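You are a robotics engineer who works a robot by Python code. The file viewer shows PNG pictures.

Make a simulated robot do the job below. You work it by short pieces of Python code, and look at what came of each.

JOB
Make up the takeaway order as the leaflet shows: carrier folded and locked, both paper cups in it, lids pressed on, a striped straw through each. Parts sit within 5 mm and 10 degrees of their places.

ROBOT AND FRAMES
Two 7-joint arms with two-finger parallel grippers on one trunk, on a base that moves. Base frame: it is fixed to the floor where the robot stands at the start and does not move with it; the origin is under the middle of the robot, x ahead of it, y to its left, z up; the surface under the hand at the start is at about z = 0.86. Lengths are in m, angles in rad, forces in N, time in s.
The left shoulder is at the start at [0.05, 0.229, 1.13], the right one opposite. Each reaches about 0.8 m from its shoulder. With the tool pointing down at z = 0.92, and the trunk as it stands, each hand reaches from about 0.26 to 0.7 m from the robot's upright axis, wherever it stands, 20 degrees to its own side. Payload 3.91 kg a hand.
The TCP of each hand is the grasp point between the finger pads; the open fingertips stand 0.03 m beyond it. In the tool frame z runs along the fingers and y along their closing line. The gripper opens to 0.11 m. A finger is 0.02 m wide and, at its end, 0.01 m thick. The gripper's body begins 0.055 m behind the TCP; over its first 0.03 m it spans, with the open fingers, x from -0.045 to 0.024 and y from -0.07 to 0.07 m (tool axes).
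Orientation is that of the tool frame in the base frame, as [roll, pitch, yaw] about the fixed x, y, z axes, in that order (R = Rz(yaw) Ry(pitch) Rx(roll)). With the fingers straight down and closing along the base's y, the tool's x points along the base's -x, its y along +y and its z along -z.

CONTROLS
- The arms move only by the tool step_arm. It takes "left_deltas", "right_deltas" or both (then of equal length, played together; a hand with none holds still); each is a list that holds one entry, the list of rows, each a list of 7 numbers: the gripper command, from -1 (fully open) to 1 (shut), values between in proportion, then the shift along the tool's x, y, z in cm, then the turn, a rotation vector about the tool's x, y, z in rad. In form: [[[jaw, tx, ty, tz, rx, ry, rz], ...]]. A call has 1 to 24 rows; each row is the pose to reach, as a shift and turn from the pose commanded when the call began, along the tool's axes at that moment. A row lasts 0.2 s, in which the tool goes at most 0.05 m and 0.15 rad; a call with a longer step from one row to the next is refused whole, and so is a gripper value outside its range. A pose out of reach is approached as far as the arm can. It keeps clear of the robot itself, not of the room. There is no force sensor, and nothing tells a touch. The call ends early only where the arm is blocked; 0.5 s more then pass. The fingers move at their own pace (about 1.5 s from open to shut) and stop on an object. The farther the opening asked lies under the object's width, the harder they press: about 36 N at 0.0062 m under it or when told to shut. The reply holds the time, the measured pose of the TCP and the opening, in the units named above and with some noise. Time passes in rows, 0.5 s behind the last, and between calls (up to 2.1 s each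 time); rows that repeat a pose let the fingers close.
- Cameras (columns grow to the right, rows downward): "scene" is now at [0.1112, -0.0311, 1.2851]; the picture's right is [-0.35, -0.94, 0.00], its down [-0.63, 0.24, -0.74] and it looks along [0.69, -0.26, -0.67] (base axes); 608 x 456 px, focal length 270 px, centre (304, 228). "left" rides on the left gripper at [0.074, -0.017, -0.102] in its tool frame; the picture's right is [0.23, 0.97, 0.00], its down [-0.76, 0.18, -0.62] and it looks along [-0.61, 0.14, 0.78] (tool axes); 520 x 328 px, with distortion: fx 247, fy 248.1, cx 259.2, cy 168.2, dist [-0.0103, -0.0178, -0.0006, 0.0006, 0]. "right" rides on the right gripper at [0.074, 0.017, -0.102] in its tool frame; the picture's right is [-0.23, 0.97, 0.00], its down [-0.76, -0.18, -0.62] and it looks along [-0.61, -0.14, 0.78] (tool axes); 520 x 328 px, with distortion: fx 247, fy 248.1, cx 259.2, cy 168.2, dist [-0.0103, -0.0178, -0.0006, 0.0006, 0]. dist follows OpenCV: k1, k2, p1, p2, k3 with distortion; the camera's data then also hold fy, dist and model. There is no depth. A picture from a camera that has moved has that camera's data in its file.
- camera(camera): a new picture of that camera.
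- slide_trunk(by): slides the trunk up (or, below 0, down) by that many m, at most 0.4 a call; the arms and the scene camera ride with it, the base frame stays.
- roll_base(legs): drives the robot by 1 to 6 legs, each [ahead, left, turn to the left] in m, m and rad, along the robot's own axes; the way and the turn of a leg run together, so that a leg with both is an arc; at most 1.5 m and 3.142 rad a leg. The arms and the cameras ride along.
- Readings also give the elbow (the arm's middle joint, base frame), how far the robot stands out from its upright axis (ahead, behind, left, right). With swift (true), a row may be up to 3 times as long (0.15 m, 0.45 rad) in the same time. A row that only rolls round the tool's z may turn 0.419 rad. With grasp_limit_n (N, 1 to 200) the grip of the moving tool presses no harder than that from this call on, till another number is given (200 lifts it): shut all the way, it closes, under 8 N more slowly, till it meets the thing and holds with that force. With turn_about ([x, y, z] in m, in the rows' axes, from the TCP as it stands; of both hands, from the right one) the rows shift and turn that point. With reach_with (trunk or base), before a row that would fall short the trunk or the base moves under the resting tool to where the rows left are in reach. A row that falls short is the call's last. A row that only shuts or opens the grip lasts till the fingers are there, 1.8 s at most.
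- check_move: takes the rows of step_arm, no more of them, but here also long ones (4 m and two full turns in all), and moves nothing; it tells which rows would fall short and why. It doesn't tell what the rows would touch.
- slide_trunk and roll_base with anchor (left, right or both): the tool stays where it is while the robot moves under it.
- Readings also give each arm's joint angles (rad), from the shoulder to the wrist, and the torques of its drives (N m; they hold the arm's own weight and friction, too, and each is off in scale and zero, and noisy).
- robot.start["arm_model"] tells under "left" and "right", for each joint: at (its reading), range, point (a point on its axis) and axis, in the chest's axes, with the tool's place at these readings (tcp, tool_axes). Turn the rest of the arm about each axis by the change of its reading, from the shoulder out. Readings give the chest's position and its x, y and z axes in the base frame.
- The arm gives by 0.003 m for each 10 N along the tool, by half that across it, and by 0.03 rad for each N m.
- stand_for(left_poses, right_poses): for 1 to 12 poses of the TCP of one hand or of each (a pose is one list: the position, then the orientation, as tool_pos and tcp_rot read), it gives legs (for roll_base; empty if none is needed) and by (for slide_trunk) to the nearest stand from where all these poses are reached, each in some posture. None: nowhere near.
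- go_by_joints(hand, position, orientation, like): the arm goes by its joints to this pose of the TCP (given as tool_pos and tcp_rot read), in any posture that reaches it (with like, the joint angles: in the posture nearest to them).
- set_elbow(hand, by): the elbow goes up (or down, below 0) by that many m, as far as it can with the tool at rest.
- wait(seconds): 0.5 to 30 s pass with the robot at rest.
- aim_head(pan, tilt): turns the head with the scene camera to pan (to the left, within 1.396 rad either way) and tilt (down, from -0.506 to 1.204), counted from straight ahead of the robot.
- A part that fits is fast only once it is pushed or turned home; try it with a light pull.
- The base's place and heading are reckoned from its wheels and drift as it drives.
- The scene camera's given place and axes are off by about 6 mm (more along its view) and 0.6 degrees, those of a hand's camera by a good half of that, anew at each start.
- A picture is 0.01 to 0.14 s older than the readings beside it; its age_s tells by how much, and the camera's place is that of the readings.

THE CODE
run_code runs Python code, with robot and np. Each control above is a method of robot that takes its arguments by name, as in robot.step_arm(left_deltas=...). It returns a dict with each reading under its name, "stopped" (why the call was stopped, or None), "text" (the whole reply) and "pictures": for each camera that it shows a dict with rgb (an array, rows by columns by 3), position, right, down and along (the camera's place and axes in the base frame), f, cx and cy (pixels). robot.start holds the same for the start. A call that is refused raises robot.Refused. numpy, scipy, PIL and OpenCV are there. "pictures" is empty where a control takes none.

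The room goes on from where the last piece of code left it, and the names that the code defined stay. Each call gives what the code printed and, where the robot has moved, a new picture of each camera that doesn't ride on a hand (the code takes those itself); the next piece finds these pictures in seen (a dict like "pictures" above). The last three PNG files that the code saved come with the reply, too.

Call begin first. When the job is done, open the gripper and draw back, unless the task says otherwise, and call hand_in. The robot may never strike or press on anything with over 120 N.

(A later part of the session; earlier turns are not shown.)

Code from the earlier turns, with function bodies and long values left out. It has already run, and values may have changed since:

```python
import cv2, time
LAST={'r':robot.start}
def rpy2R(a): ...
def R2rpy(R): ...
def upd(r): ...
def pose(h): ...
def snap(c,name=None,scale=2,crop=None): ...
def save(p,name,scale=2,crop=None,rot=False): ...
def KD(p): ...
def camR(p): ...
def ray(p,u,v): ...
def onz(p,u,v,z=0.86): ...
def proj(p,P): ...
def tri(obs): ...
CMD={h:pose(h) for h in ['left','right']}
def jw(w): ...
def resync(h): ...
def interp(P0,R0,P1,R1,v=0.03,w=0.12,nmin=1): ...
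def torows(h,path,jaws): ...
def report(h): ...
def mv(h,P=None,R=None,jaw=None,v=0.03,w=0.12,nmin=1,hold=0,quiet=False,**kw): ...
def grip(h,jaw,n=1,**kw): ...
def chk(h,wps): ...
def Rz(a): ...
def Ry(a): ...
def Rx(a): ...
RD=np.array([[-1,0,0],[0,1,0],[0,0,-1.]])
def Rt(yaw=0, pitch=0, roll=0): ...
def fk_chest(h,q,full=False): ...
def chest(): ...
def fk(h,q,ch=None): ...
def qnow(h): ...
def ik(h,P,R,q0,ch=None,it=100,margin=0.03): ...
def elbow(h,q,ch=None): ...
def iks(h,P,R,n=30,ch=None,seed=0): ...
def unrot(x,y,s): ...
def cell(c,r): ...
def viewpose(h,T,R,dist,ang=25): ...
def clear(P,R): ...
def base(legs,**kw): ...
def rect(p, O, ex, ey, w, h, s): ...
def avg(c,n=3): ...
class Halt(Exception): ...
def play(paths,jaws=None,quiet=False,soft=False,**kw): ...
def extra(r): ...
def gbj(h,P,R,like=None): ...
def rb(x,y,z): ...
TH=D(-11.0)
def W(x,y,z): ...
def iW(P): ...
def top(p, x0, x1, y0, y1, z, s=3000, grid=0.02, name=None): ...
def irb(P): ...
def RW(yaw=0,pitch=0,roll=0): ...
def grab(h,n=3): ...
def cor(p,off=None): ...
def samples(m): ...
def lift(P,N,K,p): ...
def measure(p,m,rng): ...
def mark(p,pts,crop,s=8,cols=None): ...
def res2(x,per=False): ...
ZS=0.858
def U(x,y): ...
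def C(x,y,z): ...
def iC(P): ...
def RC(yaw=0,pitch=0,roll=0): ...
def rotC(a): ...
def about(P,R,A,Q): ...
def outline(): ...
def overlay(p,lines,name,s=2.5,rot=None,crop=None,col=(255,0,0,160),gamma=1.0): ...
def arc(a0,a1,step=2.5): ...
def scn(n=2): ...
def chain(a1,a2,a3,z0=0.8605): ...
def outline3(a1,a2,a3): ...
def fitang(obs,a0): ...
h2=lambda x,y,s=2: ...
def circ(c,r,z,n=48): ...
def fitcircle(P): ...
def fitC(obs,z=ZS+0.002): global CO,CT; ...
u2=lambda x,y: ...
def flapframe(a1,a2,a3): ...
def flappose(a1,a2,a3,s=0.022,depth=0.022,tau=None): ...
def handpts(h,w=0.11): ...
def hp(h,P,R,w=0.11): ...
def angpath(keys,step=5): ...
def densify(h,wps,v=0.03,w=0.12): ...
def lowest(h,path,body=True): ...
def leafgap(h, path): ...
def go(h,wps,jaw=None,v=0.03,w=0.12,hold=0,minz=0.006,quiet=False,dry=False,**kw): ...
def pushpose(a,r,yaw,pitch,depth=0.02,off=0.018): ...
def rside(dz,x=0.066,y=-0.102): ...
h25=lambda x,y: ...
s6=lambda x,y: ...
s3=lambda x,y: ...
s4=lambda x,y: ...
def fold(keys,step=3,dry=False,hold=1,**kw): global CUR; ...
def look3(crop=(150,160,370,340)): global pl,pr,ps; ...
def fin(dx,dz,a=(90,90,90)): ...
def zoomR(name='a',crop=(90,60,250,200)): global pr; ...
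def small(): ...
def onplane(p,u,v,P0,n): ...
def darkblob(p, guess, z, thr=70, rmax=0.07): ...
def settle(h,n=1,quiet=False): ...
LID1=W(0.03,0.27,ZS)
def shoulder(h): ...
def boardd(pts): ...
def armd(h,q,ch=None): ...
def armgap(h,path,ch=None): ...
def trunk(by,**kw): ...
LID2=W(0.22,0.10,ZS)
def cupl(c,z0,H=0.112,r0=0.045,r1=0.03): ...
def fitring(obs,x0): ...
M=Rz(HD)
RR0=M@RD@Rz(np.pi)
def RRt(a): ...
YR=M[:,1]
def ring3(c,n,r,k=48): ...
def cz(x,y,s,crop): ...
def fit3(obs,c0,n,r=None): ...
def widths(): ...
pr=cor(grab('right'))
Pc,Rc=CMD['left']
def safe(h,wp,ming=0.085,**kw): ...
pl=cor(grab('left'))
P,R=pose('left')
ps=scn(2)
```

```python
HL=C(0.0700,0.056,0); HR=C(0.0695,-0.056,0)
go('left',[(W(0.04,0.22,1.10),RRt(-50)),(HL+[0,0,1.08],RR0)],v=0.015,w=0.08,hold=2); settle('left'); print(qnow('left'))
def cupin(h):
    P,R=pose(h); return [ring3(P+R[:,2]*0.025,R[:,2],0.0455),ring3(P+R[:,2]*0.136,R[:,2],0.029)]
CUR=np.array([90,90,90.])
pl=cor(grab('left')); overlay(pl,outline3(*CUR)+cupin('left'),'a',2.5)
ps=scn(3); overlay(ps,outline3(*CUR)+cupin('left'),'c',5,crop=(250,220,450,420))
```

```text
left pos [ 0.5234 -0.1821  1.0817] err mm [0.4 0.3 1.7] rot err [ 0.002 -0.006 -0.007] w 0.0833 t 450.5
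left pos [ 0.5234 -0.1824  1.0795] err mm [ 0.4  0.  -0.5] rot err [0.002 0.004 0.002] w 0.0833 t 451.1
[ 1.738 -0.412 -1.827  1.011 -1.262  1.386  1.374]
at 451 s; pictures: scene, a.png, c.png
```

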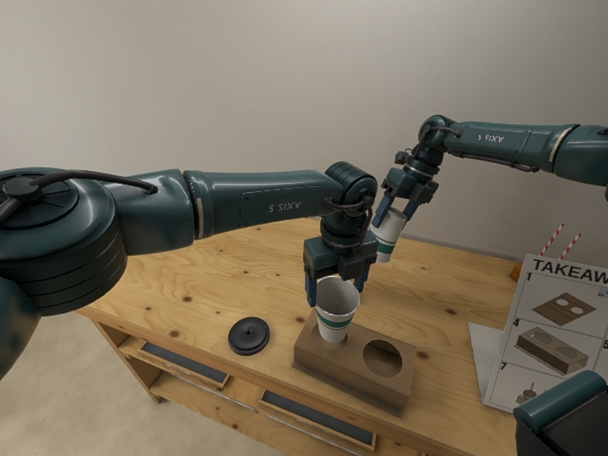

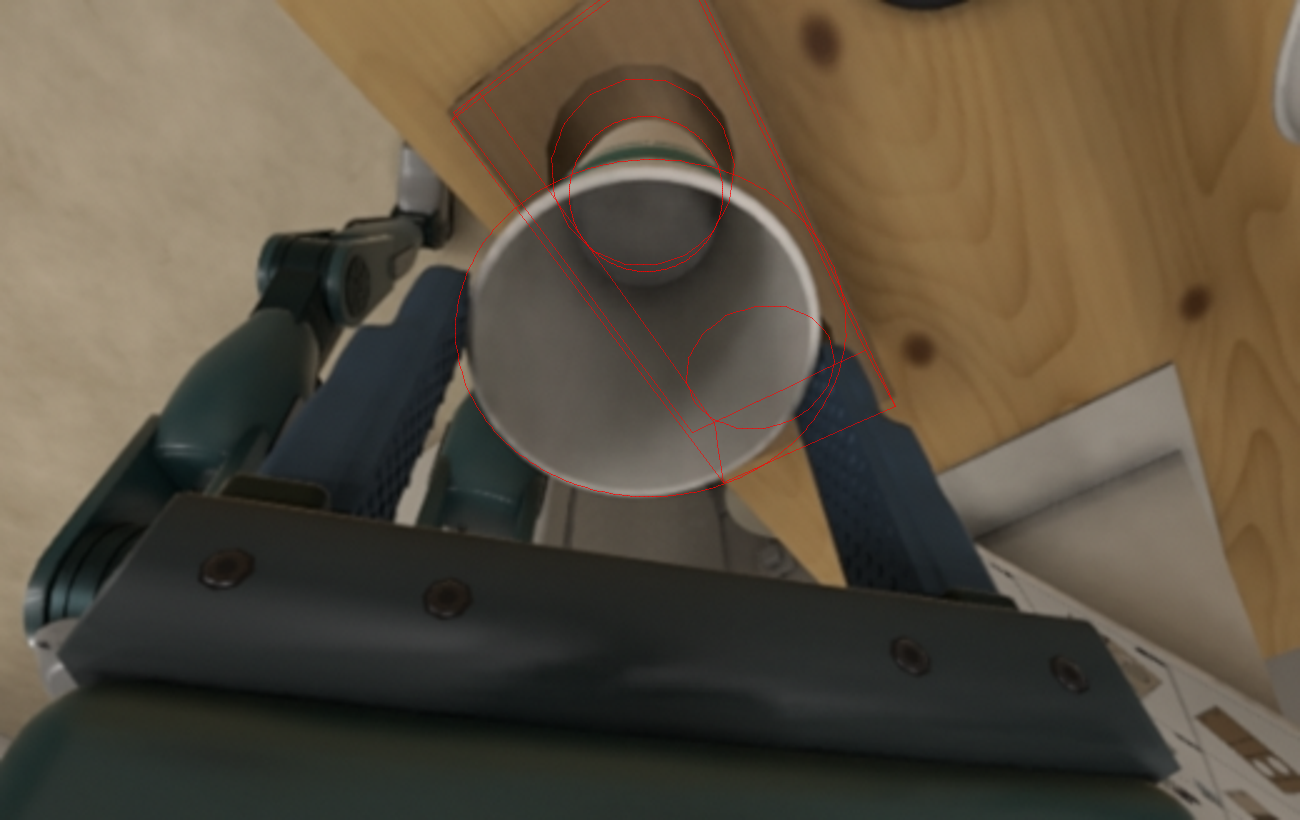

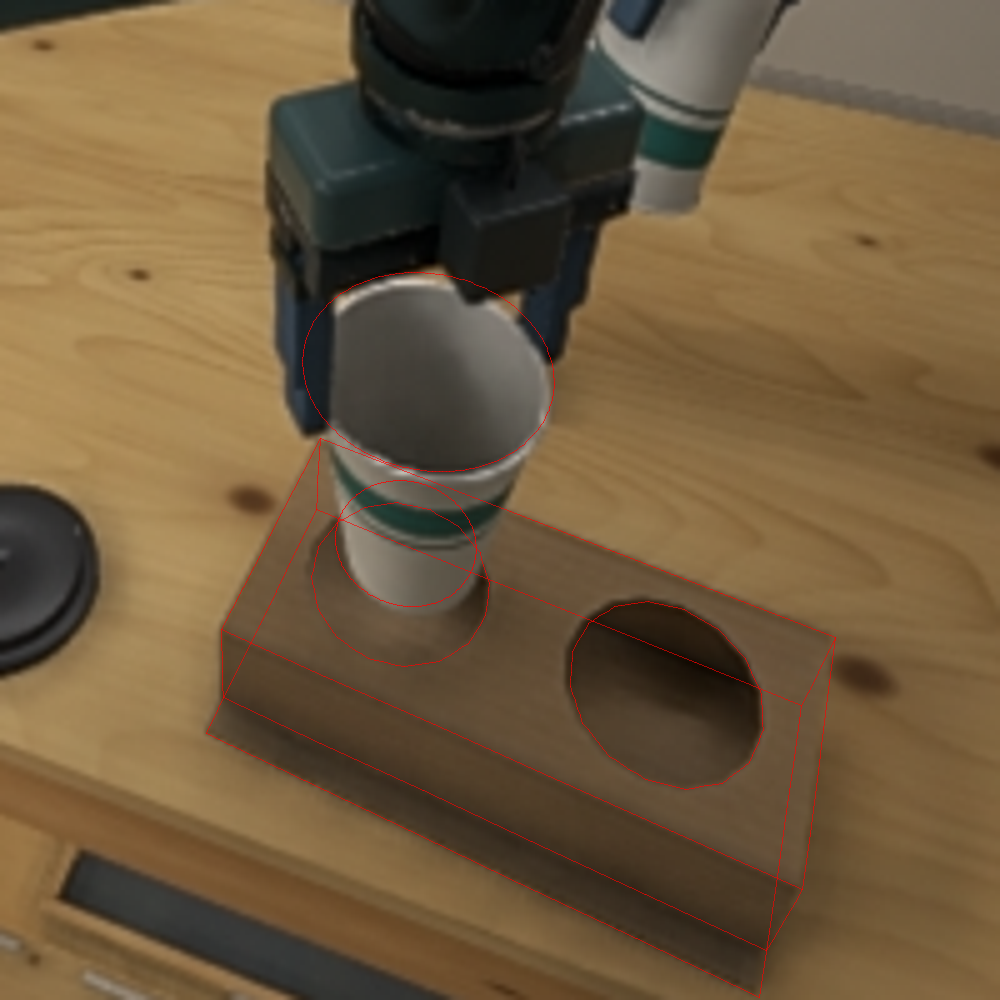

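```python
ZTOP=0.9175
cH=fit3([(pl,[h25(*a) for a in [(548,155),(565,105),(600,73),(640,66),(680,72),(715,105),(733,155)]])],HL+[0,0,ZTOP],np.array([0,0,1.]),0.0375); print(iC(cH))
c,r=fitcircle([onz(pl,*h25(*a),ZTOP) for a in [(548,155),(565,105),(600,73),(640,66),(680,72),(715,105),(733,155)]]); print(iC([*c,0]),r)
P,R=pose('left'); T=np.array([c[0],c[1],0])-0.001*R[:,0]*0
go('left',[(T+[0,0,1.06],RR0),(T+[0,0,0.995],RR0)],dry=True)
go('left',[(T+[0,0,1.065],RR0),(T+[0,0,1.02],RR0)],v=0.008,hold=2); print(qnow('left'))
pl=cor(grab('left')); overlay(pl,[circ(T,0.0375,ZTOP)],'a',4,crop=(130,0,390,220))
ps=scn(3); overlay(ps,[],'c',7,crop=(270,260,420,420))
```

```text
res mm [ 0.  -0.1  0.3 -0.5  0.5 -0.3  0.   0. ] r 0.0375
[0.07   0.0605 0.9182]
[0.07   0.0604 0.    ] 0.03757294116057452
CHECK left every row is in reach 4 low 0.192 leaflet 0.247
left pos [ 0.5243 -0.1787  1.0185] err mm [ 0.3 -0.6 -1.5] rot err [0.002 0.004 0.002] w 0.0833 t 453.5
[ 1.553 -0.408 -1.829  0.977 -1.44   1.356  1.375]
at 453 s; pictures: scene, a.png, c.png
```

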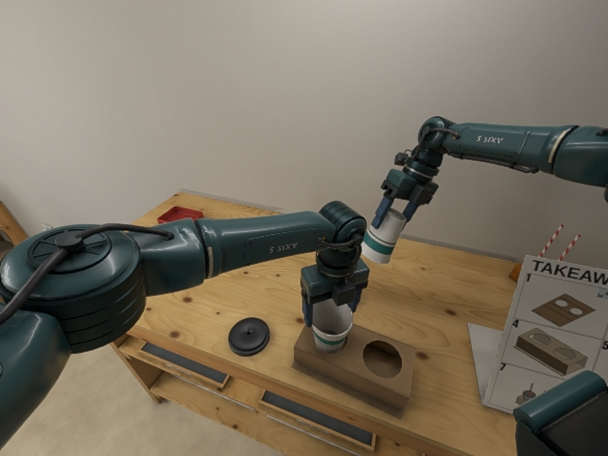

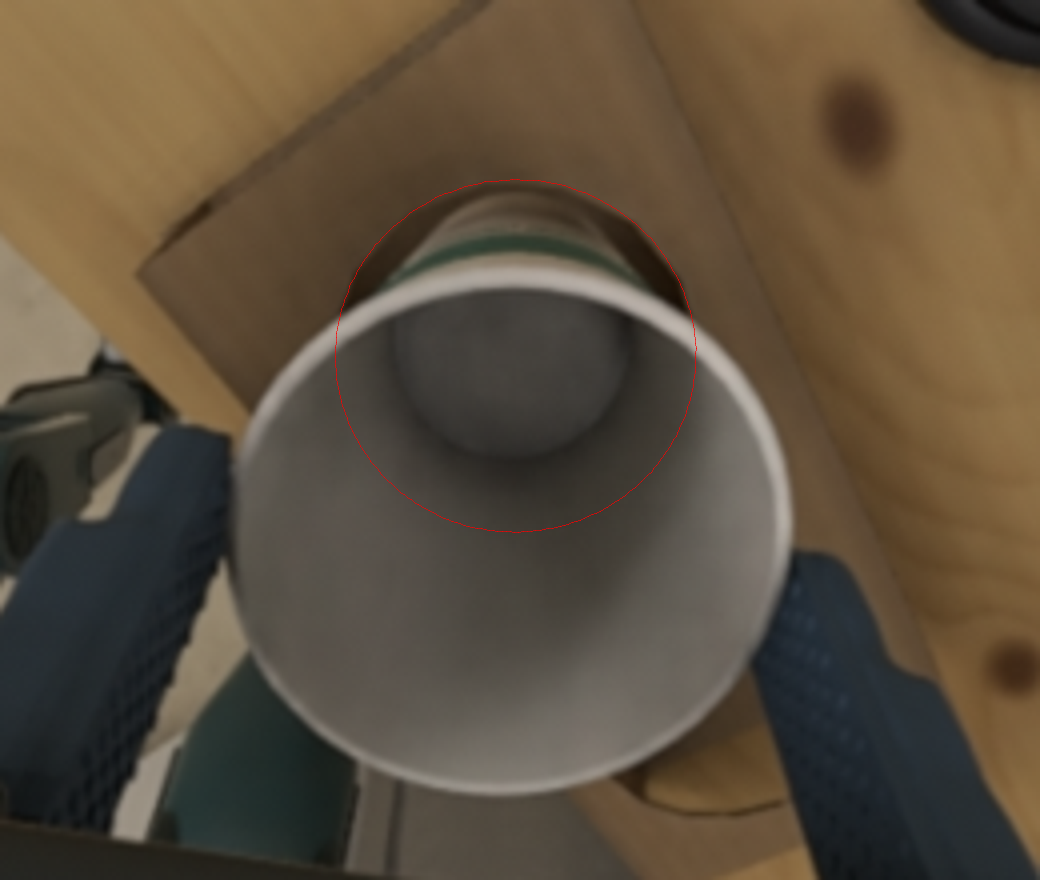

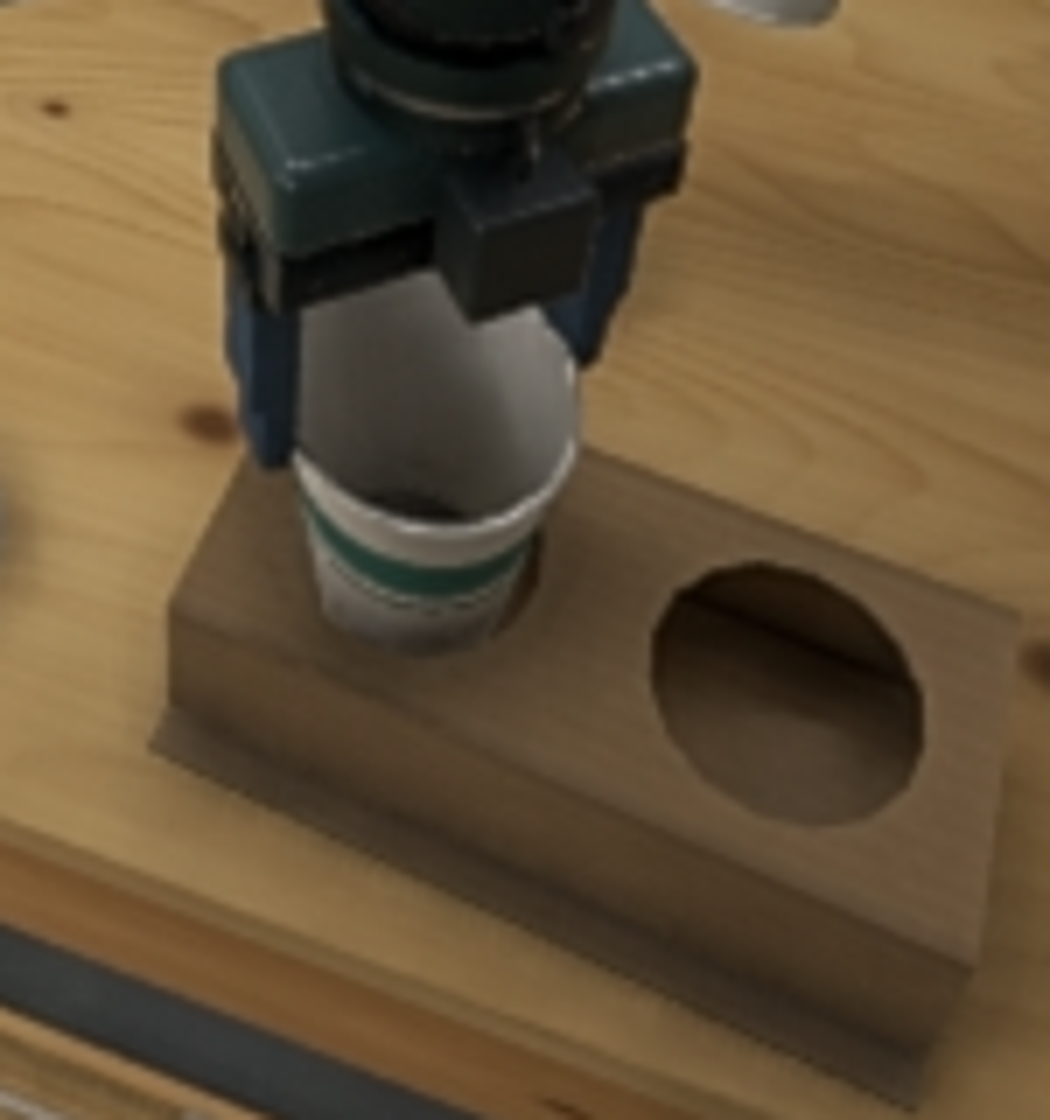

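```python
def rimshift(a,b,box=(190,130,330,200)):
    A=a['rgb'][box[1]:box[3],box[0]:box[2]].mean(2).astype(np.float32); B=b['rgb'][box[1]:box[3],box[0]:box[2]].mean(2).astype(np.float32)
    return np.round(cv2.phaseCorrelate(A,B)[0],2)
def rimrow(p,u=258,v0=55,v1=85):
    g=p['rgb'][v0:v1,u-6:u+7].astype(float).mean((1,2)); d=np.diff(g); k=d.argmin(); a,b,c=d[k-1:k+2]; return round(v0+k+0.5*(a-c)/(a-2*b+c),2)
ref=pl; print(rimrow(ref))
for z in [1.005,1.001,0.998,0.996,0.994,0.992]:
    go('left',[(T+[0,0,z],RR0)],v=0.005,hold=1,quiet=True); p=grab('left',2); rr=rimrow(p); print(z,pose('left')[0][2].round(4),rr,widths(),LAST['r']['left_joint torques'][:3])
    if abs(rr-rimrow(ref))>0.4: break
pl=cor(p); overlay(pl,[circ(T,0.0375,ZTOP)],'a',4,crop=(130,0,390,220)); ps=scn(3); overlay(ps,[],'c',7,crop=(270,260,420,420))
```

```text
70.96
1.005 1.002 70.95 (0.0833, 0.0627, 454.5) [9.32, -0.32, 3.64]
1.001 0.9995 70.95 (0.0833, 0.0627, 455.1) [8.7, -0.74, 3.73]
0.998 0.9971 71.74 (0.0829, 0.0627, 455.8) [8.67, -0.56, 3.42]
at 456 s; pictures: scene, a.png, c.png
```

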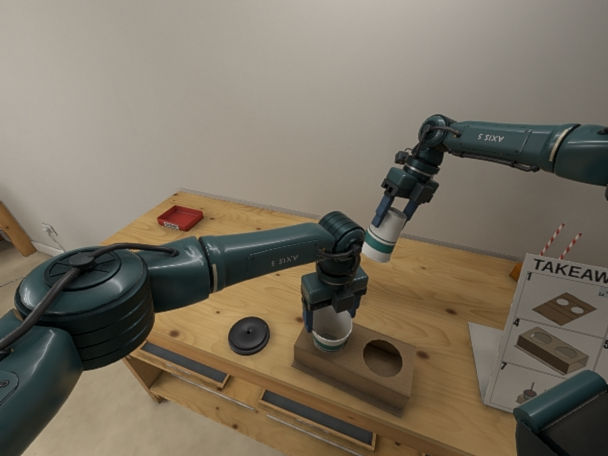

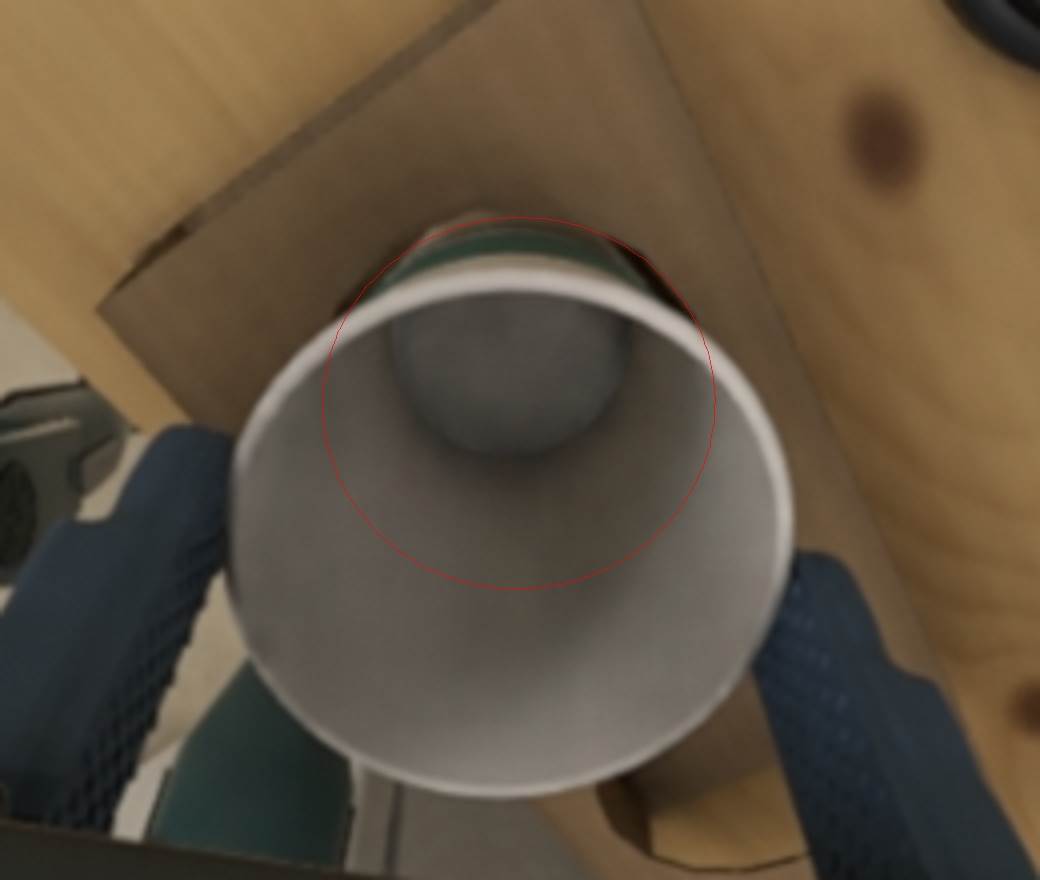

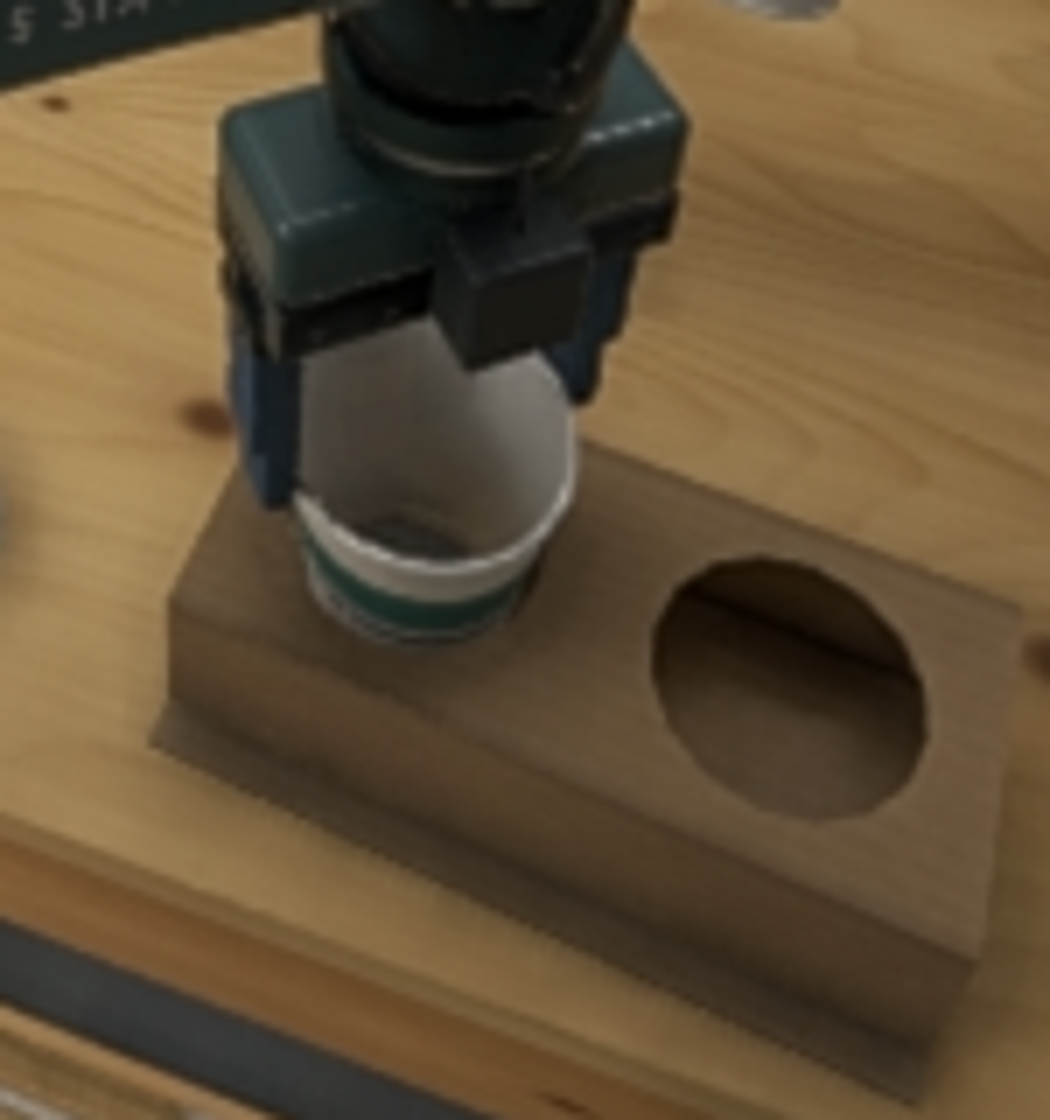

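```python
grip('left',-1,3); 
pl=cor(grab('left')); overlay(pl,[circ(T,0.0455,0.9725)],'a',4,crop=(130,0,390,220))
go('left',[(T+[0,0,1.05],RR0)],v=0.012,hold=1)
pl=cor(grab('left')); overlay(pl,[circ(T,0.0455,0.9725)],'b',5,crop=(160,0,360,180)); TL_=T.copy()
```

```text
left pos [ 0.5239 -0.1784  0.9971] err mm [-0.1 -0.3 -0.9] rot err [0.    0.003 0.002] w 0.1098 t 457.0
left pos [ 0.5236 -0.178   1.049 ] err mm [-0.4  0.1 -1. ] rot err [0.    0.003 0.002] w 0.1098 t 458.4
at 458 s; pictures: scene, a.png, b.png
```

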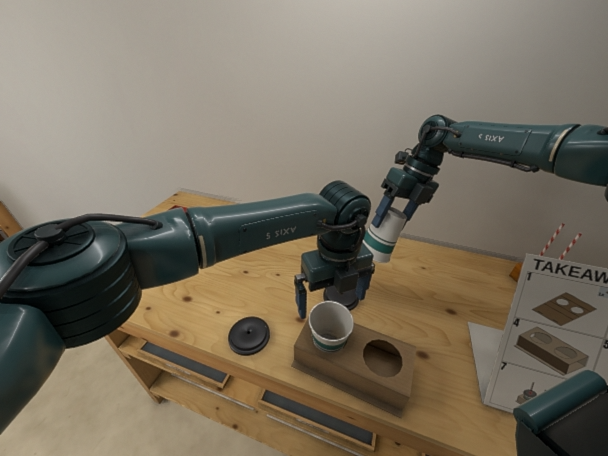

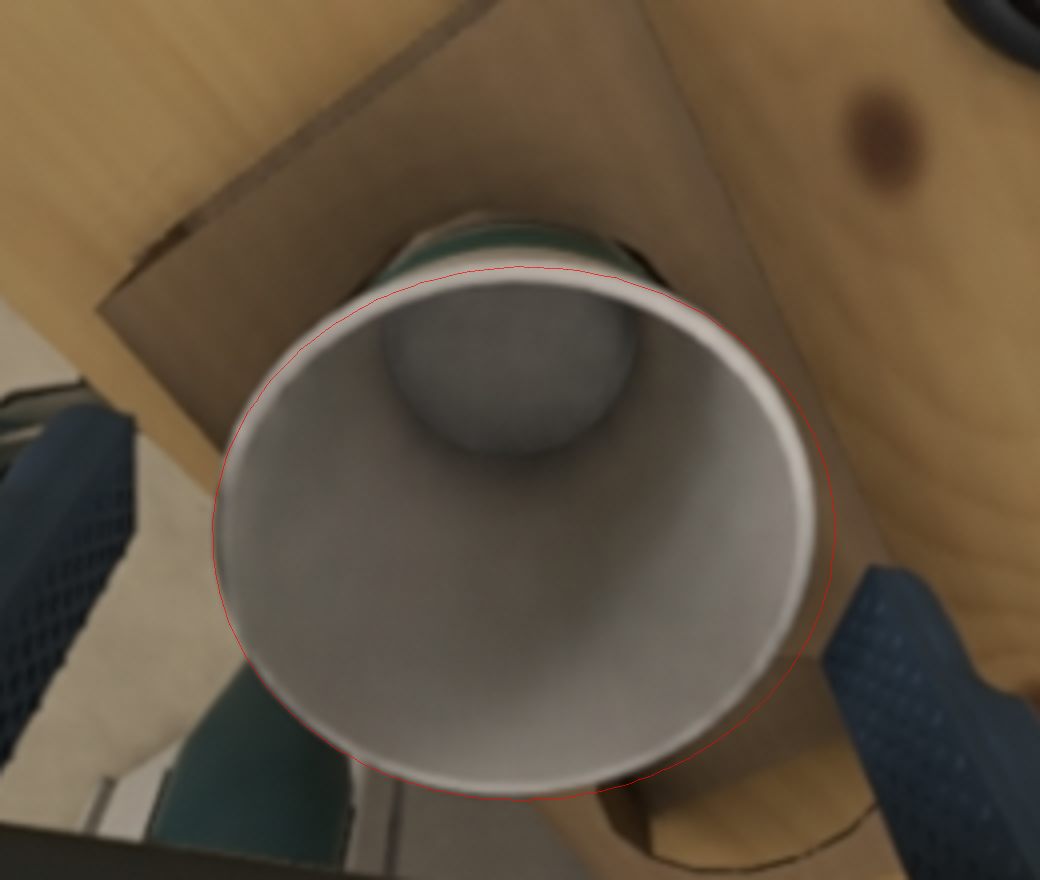

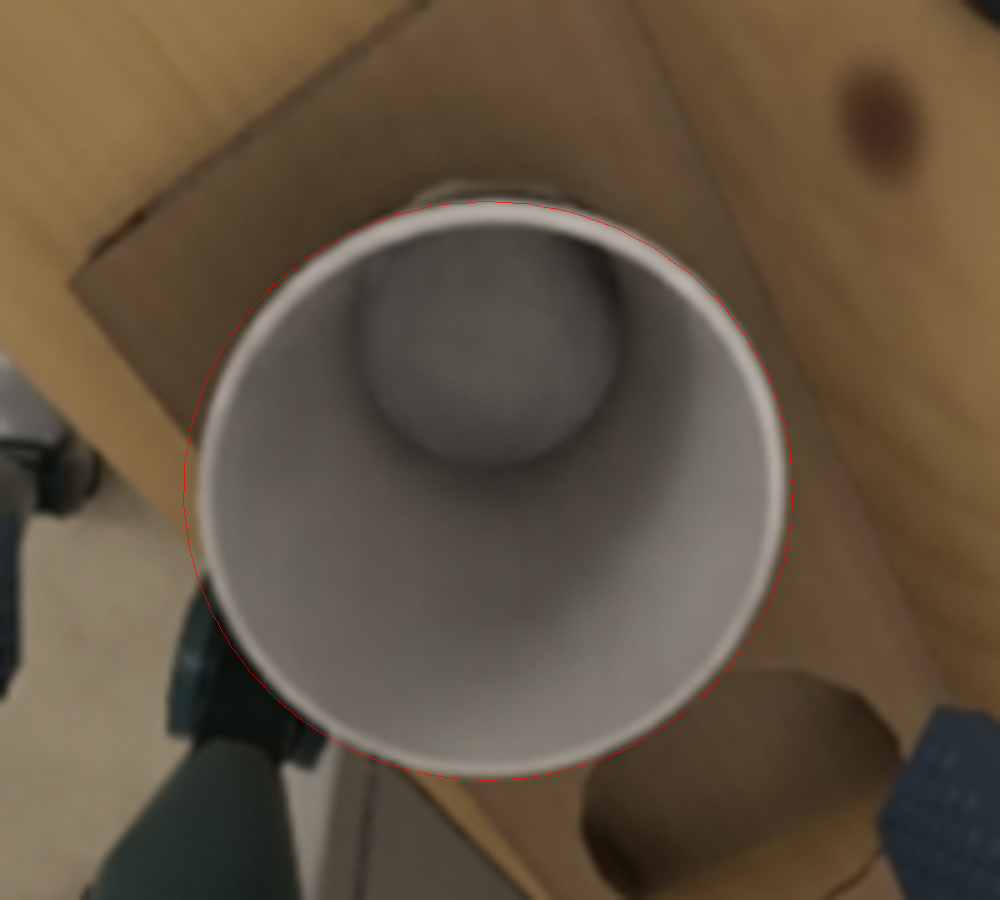

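```python
HP=W(0.16,0.14,1.13); LP=HP+YR*0.19
go('left',[(W(0.03,0.16,1.12),RR0),(W(0.0,0.26,1.14),RRt(-45)),(LP+YR*0.02,RRt(-90))],quiet=True)
safe('right',[(W(0.24,0.08,1.12),RRt(55)),(HP,RRt(90))],v=0.015,w=0.08,hold=1)
go('left',[(HP+YR*0.155+[0,0,-0.003],RRt(-90))],v=0.015,hold=2)
pl=cor(grab('left')); P,R=pose('right'); c=P+R[:,2]*0.101
overlay(pl,[ring3(c,YR,0.0455)],'a',6,crop=(170,15,345,190)); ps=scn(2); save(ps,'c',6,crop=(200,160,400,290))
```

```text
right pos [ 0.6255 -0.1483  1.1304] err mm [-1.3 -0.2  0.4] rot err [0.006 0.003 0.003] w 0.0627 t 466.2
gap now 0.107 [ 1.365  0.988 -1.744  1.281  0.105  1.293 -0.382]
left pos [ 0.5484 -0.015   1.1251] err mm [ 0.5 -0.3 -1.9] rot err [0.003 0.004 0.007] w 0.1098 t 467.4
at 467 s; pictures: scene, a.png, c.png
```

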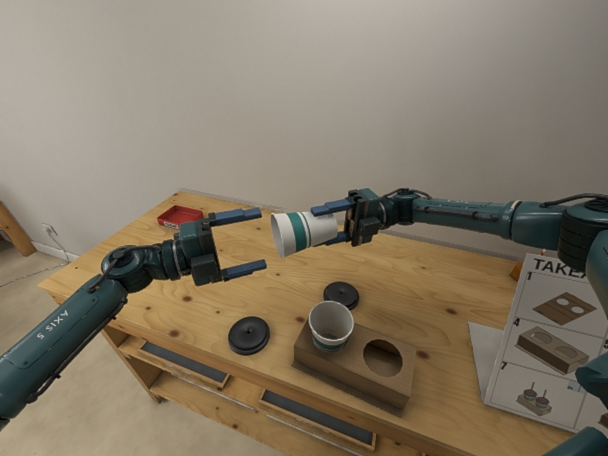

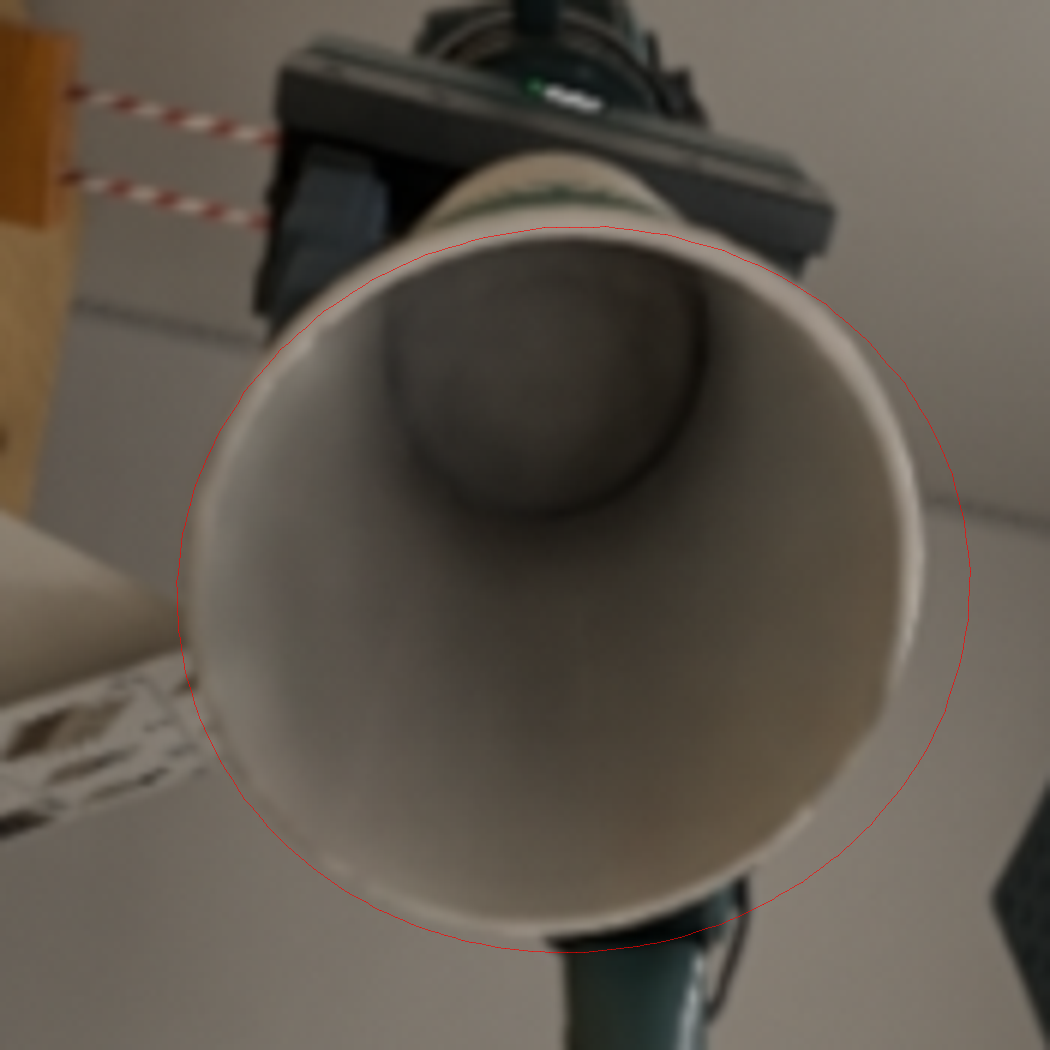

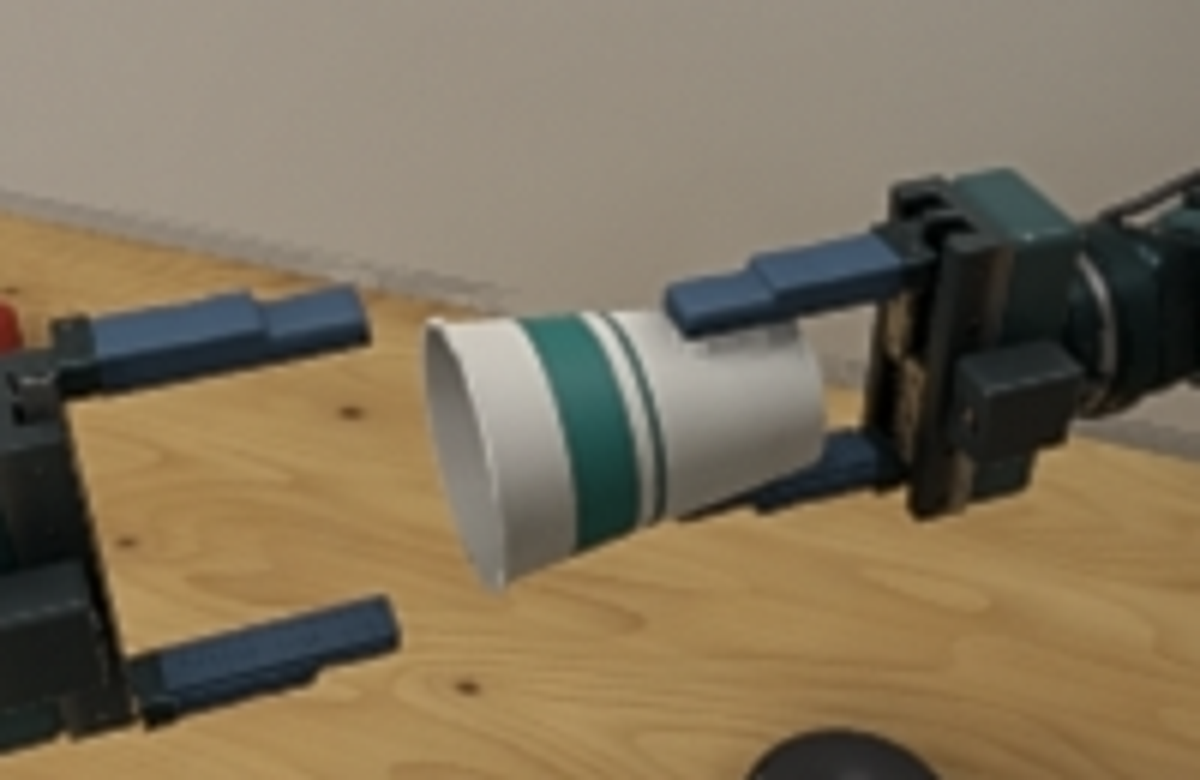

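```python
pts=[onplane(pl,*cz(*a,6,(170,15)),c-YR*0.001,YR) for a in [(183,590),(924,560),(555,205),(540,937)]]
print([M.T@(p-c) for p in pts])
loc=np.array([M.T@(p-c) for p in pts]); c4=c+M@np.array([(loc[2,0]+loc[3,0])/2,-0.001,(loc[0,2]+loc[1,2])/2])
P,R=pose('left'); d=c4-(P+R[:,2]*0.023); print(M.T@d)
go('left',[(CMD['left'][0]+d,None)],v=0.006,hold=1,jaw=jw(0.10))
grip('left',1,grasp_limit_n=1.5); grip('left',1,2); print(widths())
pl=cor(grab('left')); P,R=pose('left'); overlay(pl,[ring3(P+R[:,2]*0.023,R[:,2],0.0455)],'a',4,crop=(140,30,380,220)); ps=scn(2); save(ps,'c',6,crop=(200,160,400,290))
```

```text
[array([-0.0034, -0.001 , -0.0448]), array([ 0.0191, -0.001 ,  0.036 ]), array([ 0.0454, -0.001 , -0.0132]), array([-0.0432, -0.001 ,  0.0063])]
[-0.0007 -0.0314  0.0017]
left pos [ 0.5652 -0.0424  1.1284] err mm [ 1.9 -0.3 -0.3] rot err [0.003 0.003 0.002] w 0.1015 t 469.2
left pos [ 0.5649 -0.0421  1.1281] err mm [ 1.6 -0.  -0.6] rot err [0.001 0.001 0.003] w 0.0832 t 471.2
left pos [ 0.5649 -0.0422  1.1281] err mm [ 1.6 -0.1 -0.6] rot err [0.001 0.001 0.003] w 0.0834 t 471.6
(0.0834, 0.0623, 471.6)
at 472 s; pictures: scene, a.png, c.png
```

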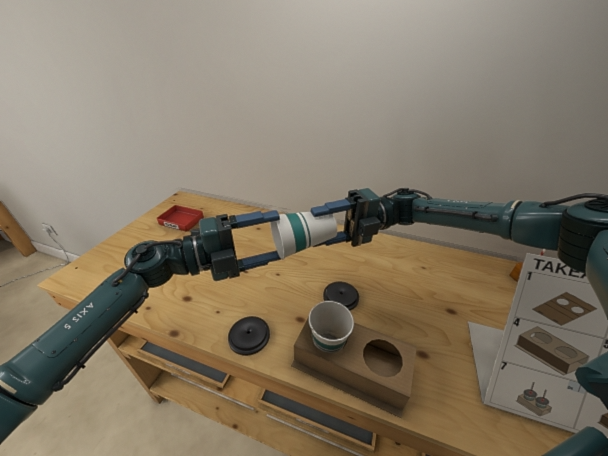

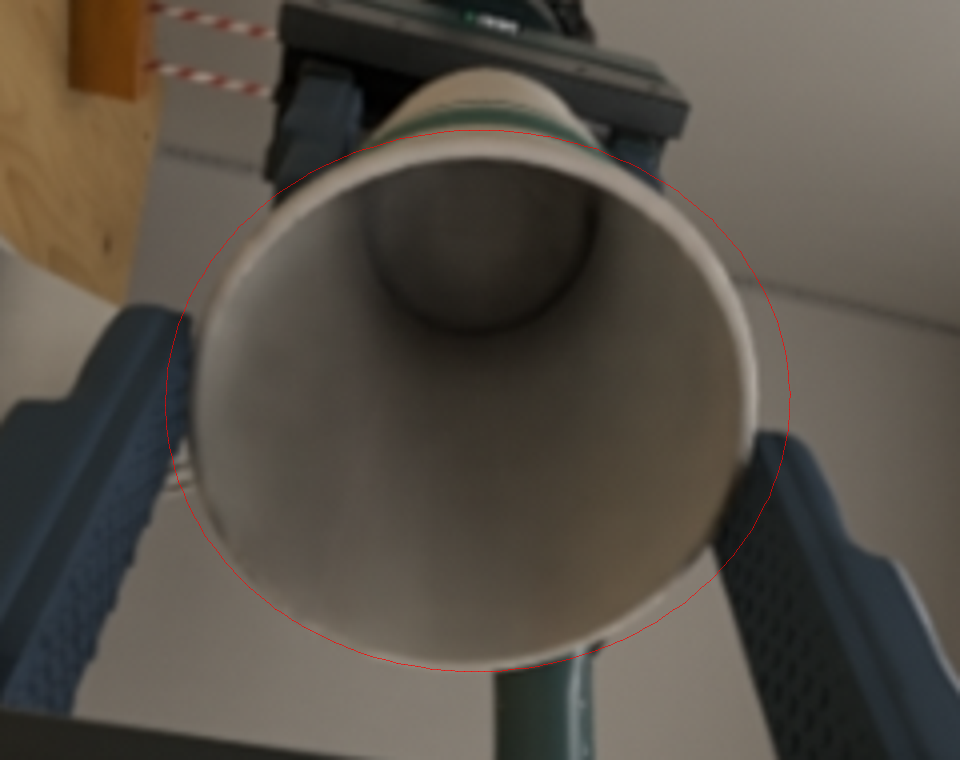

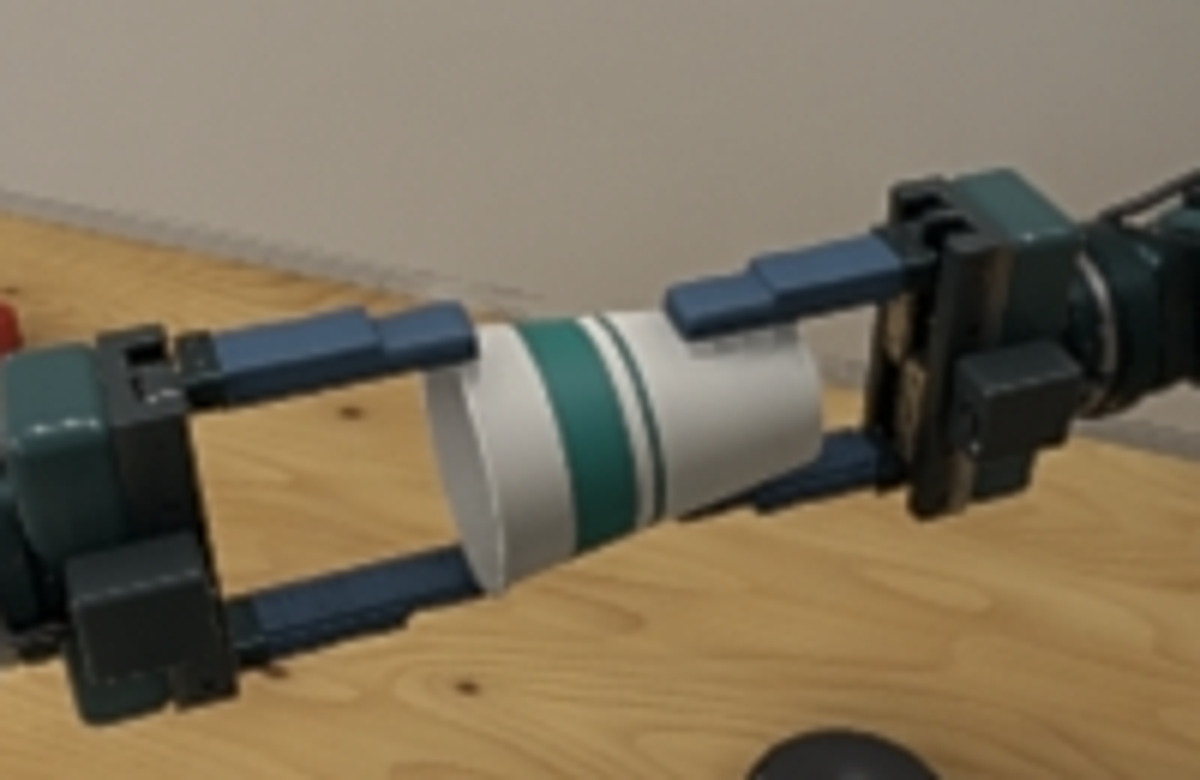

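```python
grip('left',1,2,grasp_limit_n=3); grip('right',jw(0.095),3); print(widths())
go('left',[(CMD['left'][0]+YR*0.06,None)],v=0.012,hold=1); print(widths())
safe('right',[(W(0.24,0.08,1.16),RRt(55)),(W(0.28,-0.02,1.17),RRt(10))],jaw=-1)
TR_=TL_+(C(0,-0.112,0)-C(0,0,0))
go('left',[(W(0.03,0.2,1.14),RRt(-45)),(W(0.05,0.09,1.13),RR0),(TR_+[0,0,1.12],RR0),(TR_+[0,0,1.07],RR0),(TR_+[0,0,0.995],RR0)],dry=True)
pl=cor(grab('left')); P,R=pose('left'); overlay(pl,cupin('left'),'a',4,crop=(140,0,380,220))
```

```text
left pos [ 0.5648 -0.0423  1.1281] err mm [ 1.5 -0.2 -0.6] rot err [0.001 0.001 0.003] w 0.0834 t 472.1
right pos [ 0.6257 -0.1486  1.1295] err mm [-1.1 -0.5 -0.5] rot err [0.004 0.001 0.002] w 0.0953 t 473.3
(0.0835, 0.0953, 473.3)
left pos [0.5327 0.0087 1.1269] err mm [-0.  -0.9 -1.8] rot err [0.002 0.005 0.004] w 0.0835 t 474.8
(0.0835, 0.0953, 474.8)
right pos [ 0.7134 -0.3295  1.1674] err mm [-0.6 -1.4 -2.6] rot err [-0.002 -0.001 -0.   ] w 0.1099 t 477.9
gap now 0.241 [ 2.094  1.096 -2.098  1.361 -1.164  1.534  0.201]
CHECK left left hand would fall short: row 16, 17, 18, 19, 20, 21, 22, 23 (row 16: joint 2 at its end (1 is at the shoulder); short by 0.028 m and 0.0 rad; no clear posture reaches the last pose from here; it does with the base 0.0 m ahead and -0.1 to the left; it does with the tool turned by [-0.122, -0.506, 0.0] rad about the base axes; with reach_with the robot looks for a place from which the rows are in reach) 23 low 0.192 leaflet 0.143
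at 478 s; pictures: scene, a.png
```

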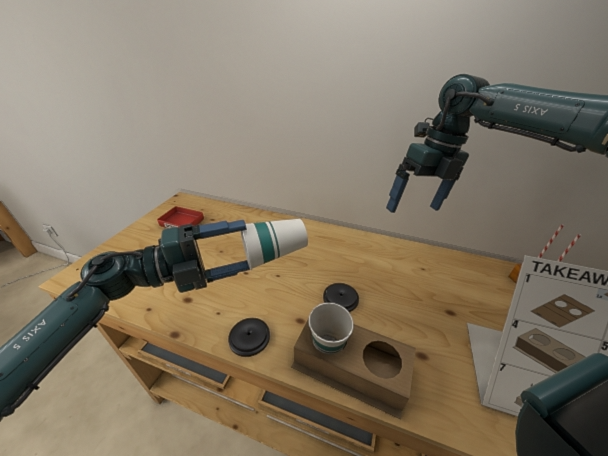

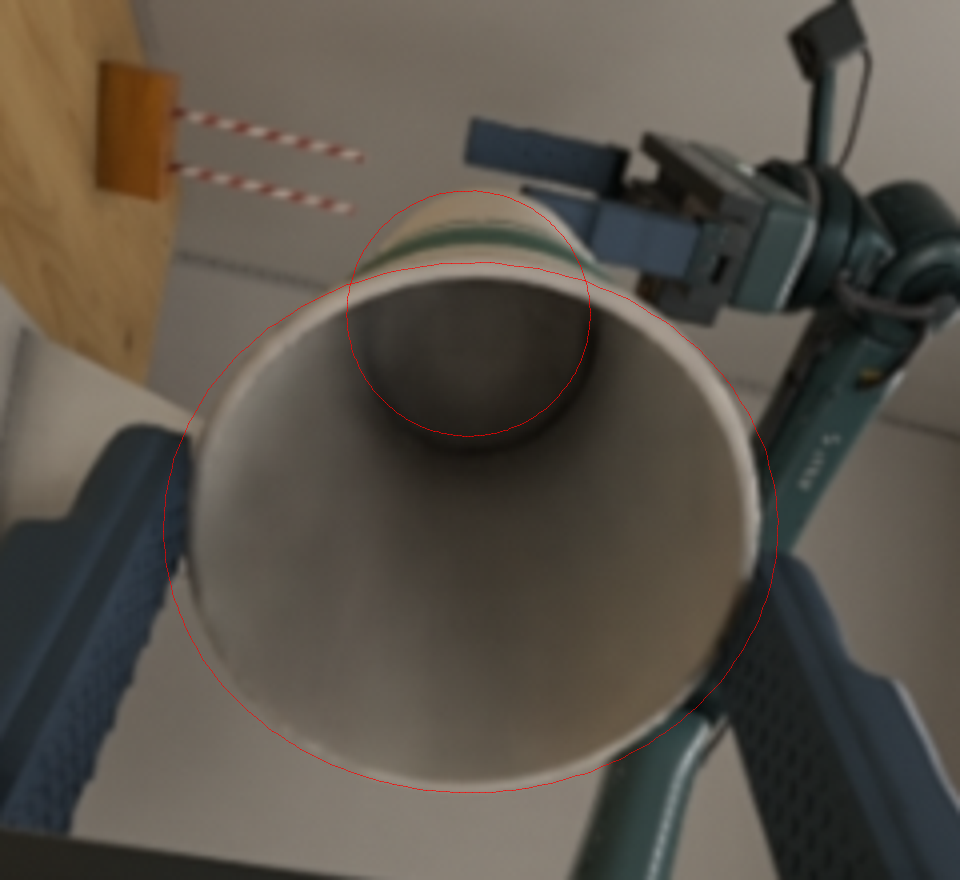

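```python
safe('right',[(W(0.08,0.02,1.23),RRt(0))])
go('left',[(W(0.0,0.27,1.14),RRt(-45)),(W(0.0,0.27,1.13),RR0)],v=0.015,w=0.08)
base([[0,0,-0.5]]); upd(robot.aim_head(pan=-0.15,tilt=0.85))
print(iW(pose('left')[0]),iW(pose('right')[0]),shoulder('left'),shoulder('right'),widths())
RR1=pose('left')[1]; yaw1=np.arctan2(RR1[1,0],RR1[0,0]); RR1=Rz(yaw1)@RD@Rz(np.pi); print(np.rad2deg(yaw1-TH))
ps=scn(3); overlay(ps,outline3(*CUR)+[circ(TL_,0.045,0.9725),circ(LID1,0.048,ZS),circ(LID2,0.048,ZS)],'c',3,crop=(100,120,480,400))
```

```text
right pos [ 0.5241 -0.2516  1.2299] err mm [-1.2 -1.  -0.1] rot err [ 0.003 -0.     0.001] w 0.1099 t 480.1
gap now 0.306 [ 2.349  1.063 -2.004  2.073 -1.133  1.63   0.944]
left pos [0.4941 0.0106 1.1289] err mm [-0.4  0.6 -1.1] rot err [-0.004  0.001  0.003] w 0.0834 t 484.6
None [0.0786, -0.2207, 0.032] [0.0778, -0.2148, 1.2811] [0.574, 0.295, 0.317, 0.559]
[0.0992 0.0574 1.1302] [ 0.0475 -0.2014  1.2286] [-0.3685  0.2038  1.2811] [-0.2664 -0.2427  1.2811] (0.0834, 0.1099, 487.6)
12.948056503444798
at 488 s; pictures: scene, c.png
```

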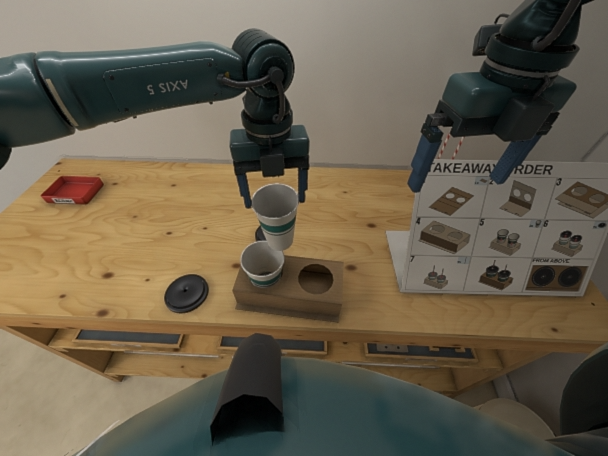

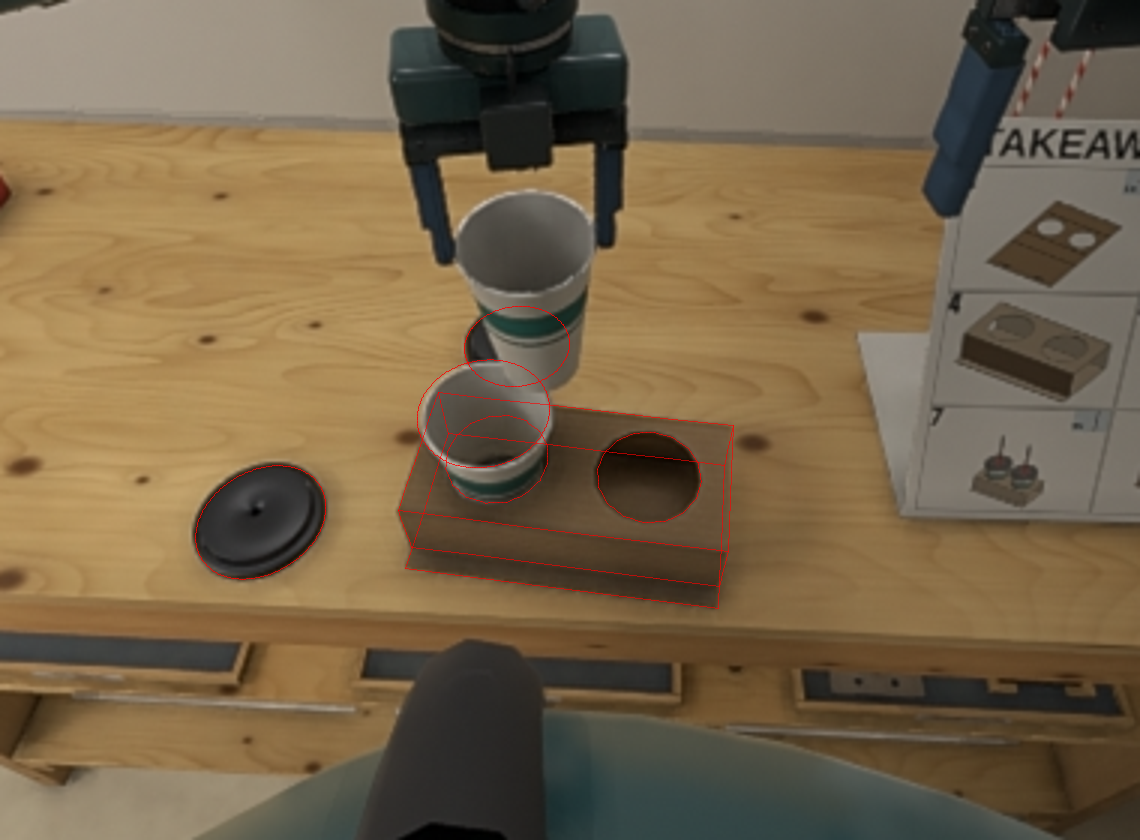

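```python
safe('right',[(W(0.0,-0.30,1.23),None)],quiet=True)
RR2=RW(48,0,180)
go('left',[(TR_+[0,0,1.13],RR2),(TR_+[0,0,1.078],RR2)],v=0.015,w=0.08,hold=2); settle('left'); print(qnow('left'))
pl=cor(grab('left')); overlay(pl,[circ(TR_,0.0375,ZTOP)]+cupin('left'),'a',5,crop=(150,0,370,200))
ps=scn(3); overlay(ps,cupin('left'),'c',6,crop=(220,170,380,330))
```

```text
left pos [ 0.4959 -0.2871  1.0757] err mm [-0.4 -0.4 -2.3] rot err [ 0.    -0.001 -0.003] w 0.0834 t 491.9
left pos [ 0.4956 -0.2867  1.0785] err mm [-0.7 -0.   0.5] rot err [ 0.    -0.001 -0.003] w 0.0834 t 492.4
[ 1.655 -0.007 -1.707  1.45  -1.47   1.445  2.058]
at 492 s; pictures: scene, a.png, c.png
```

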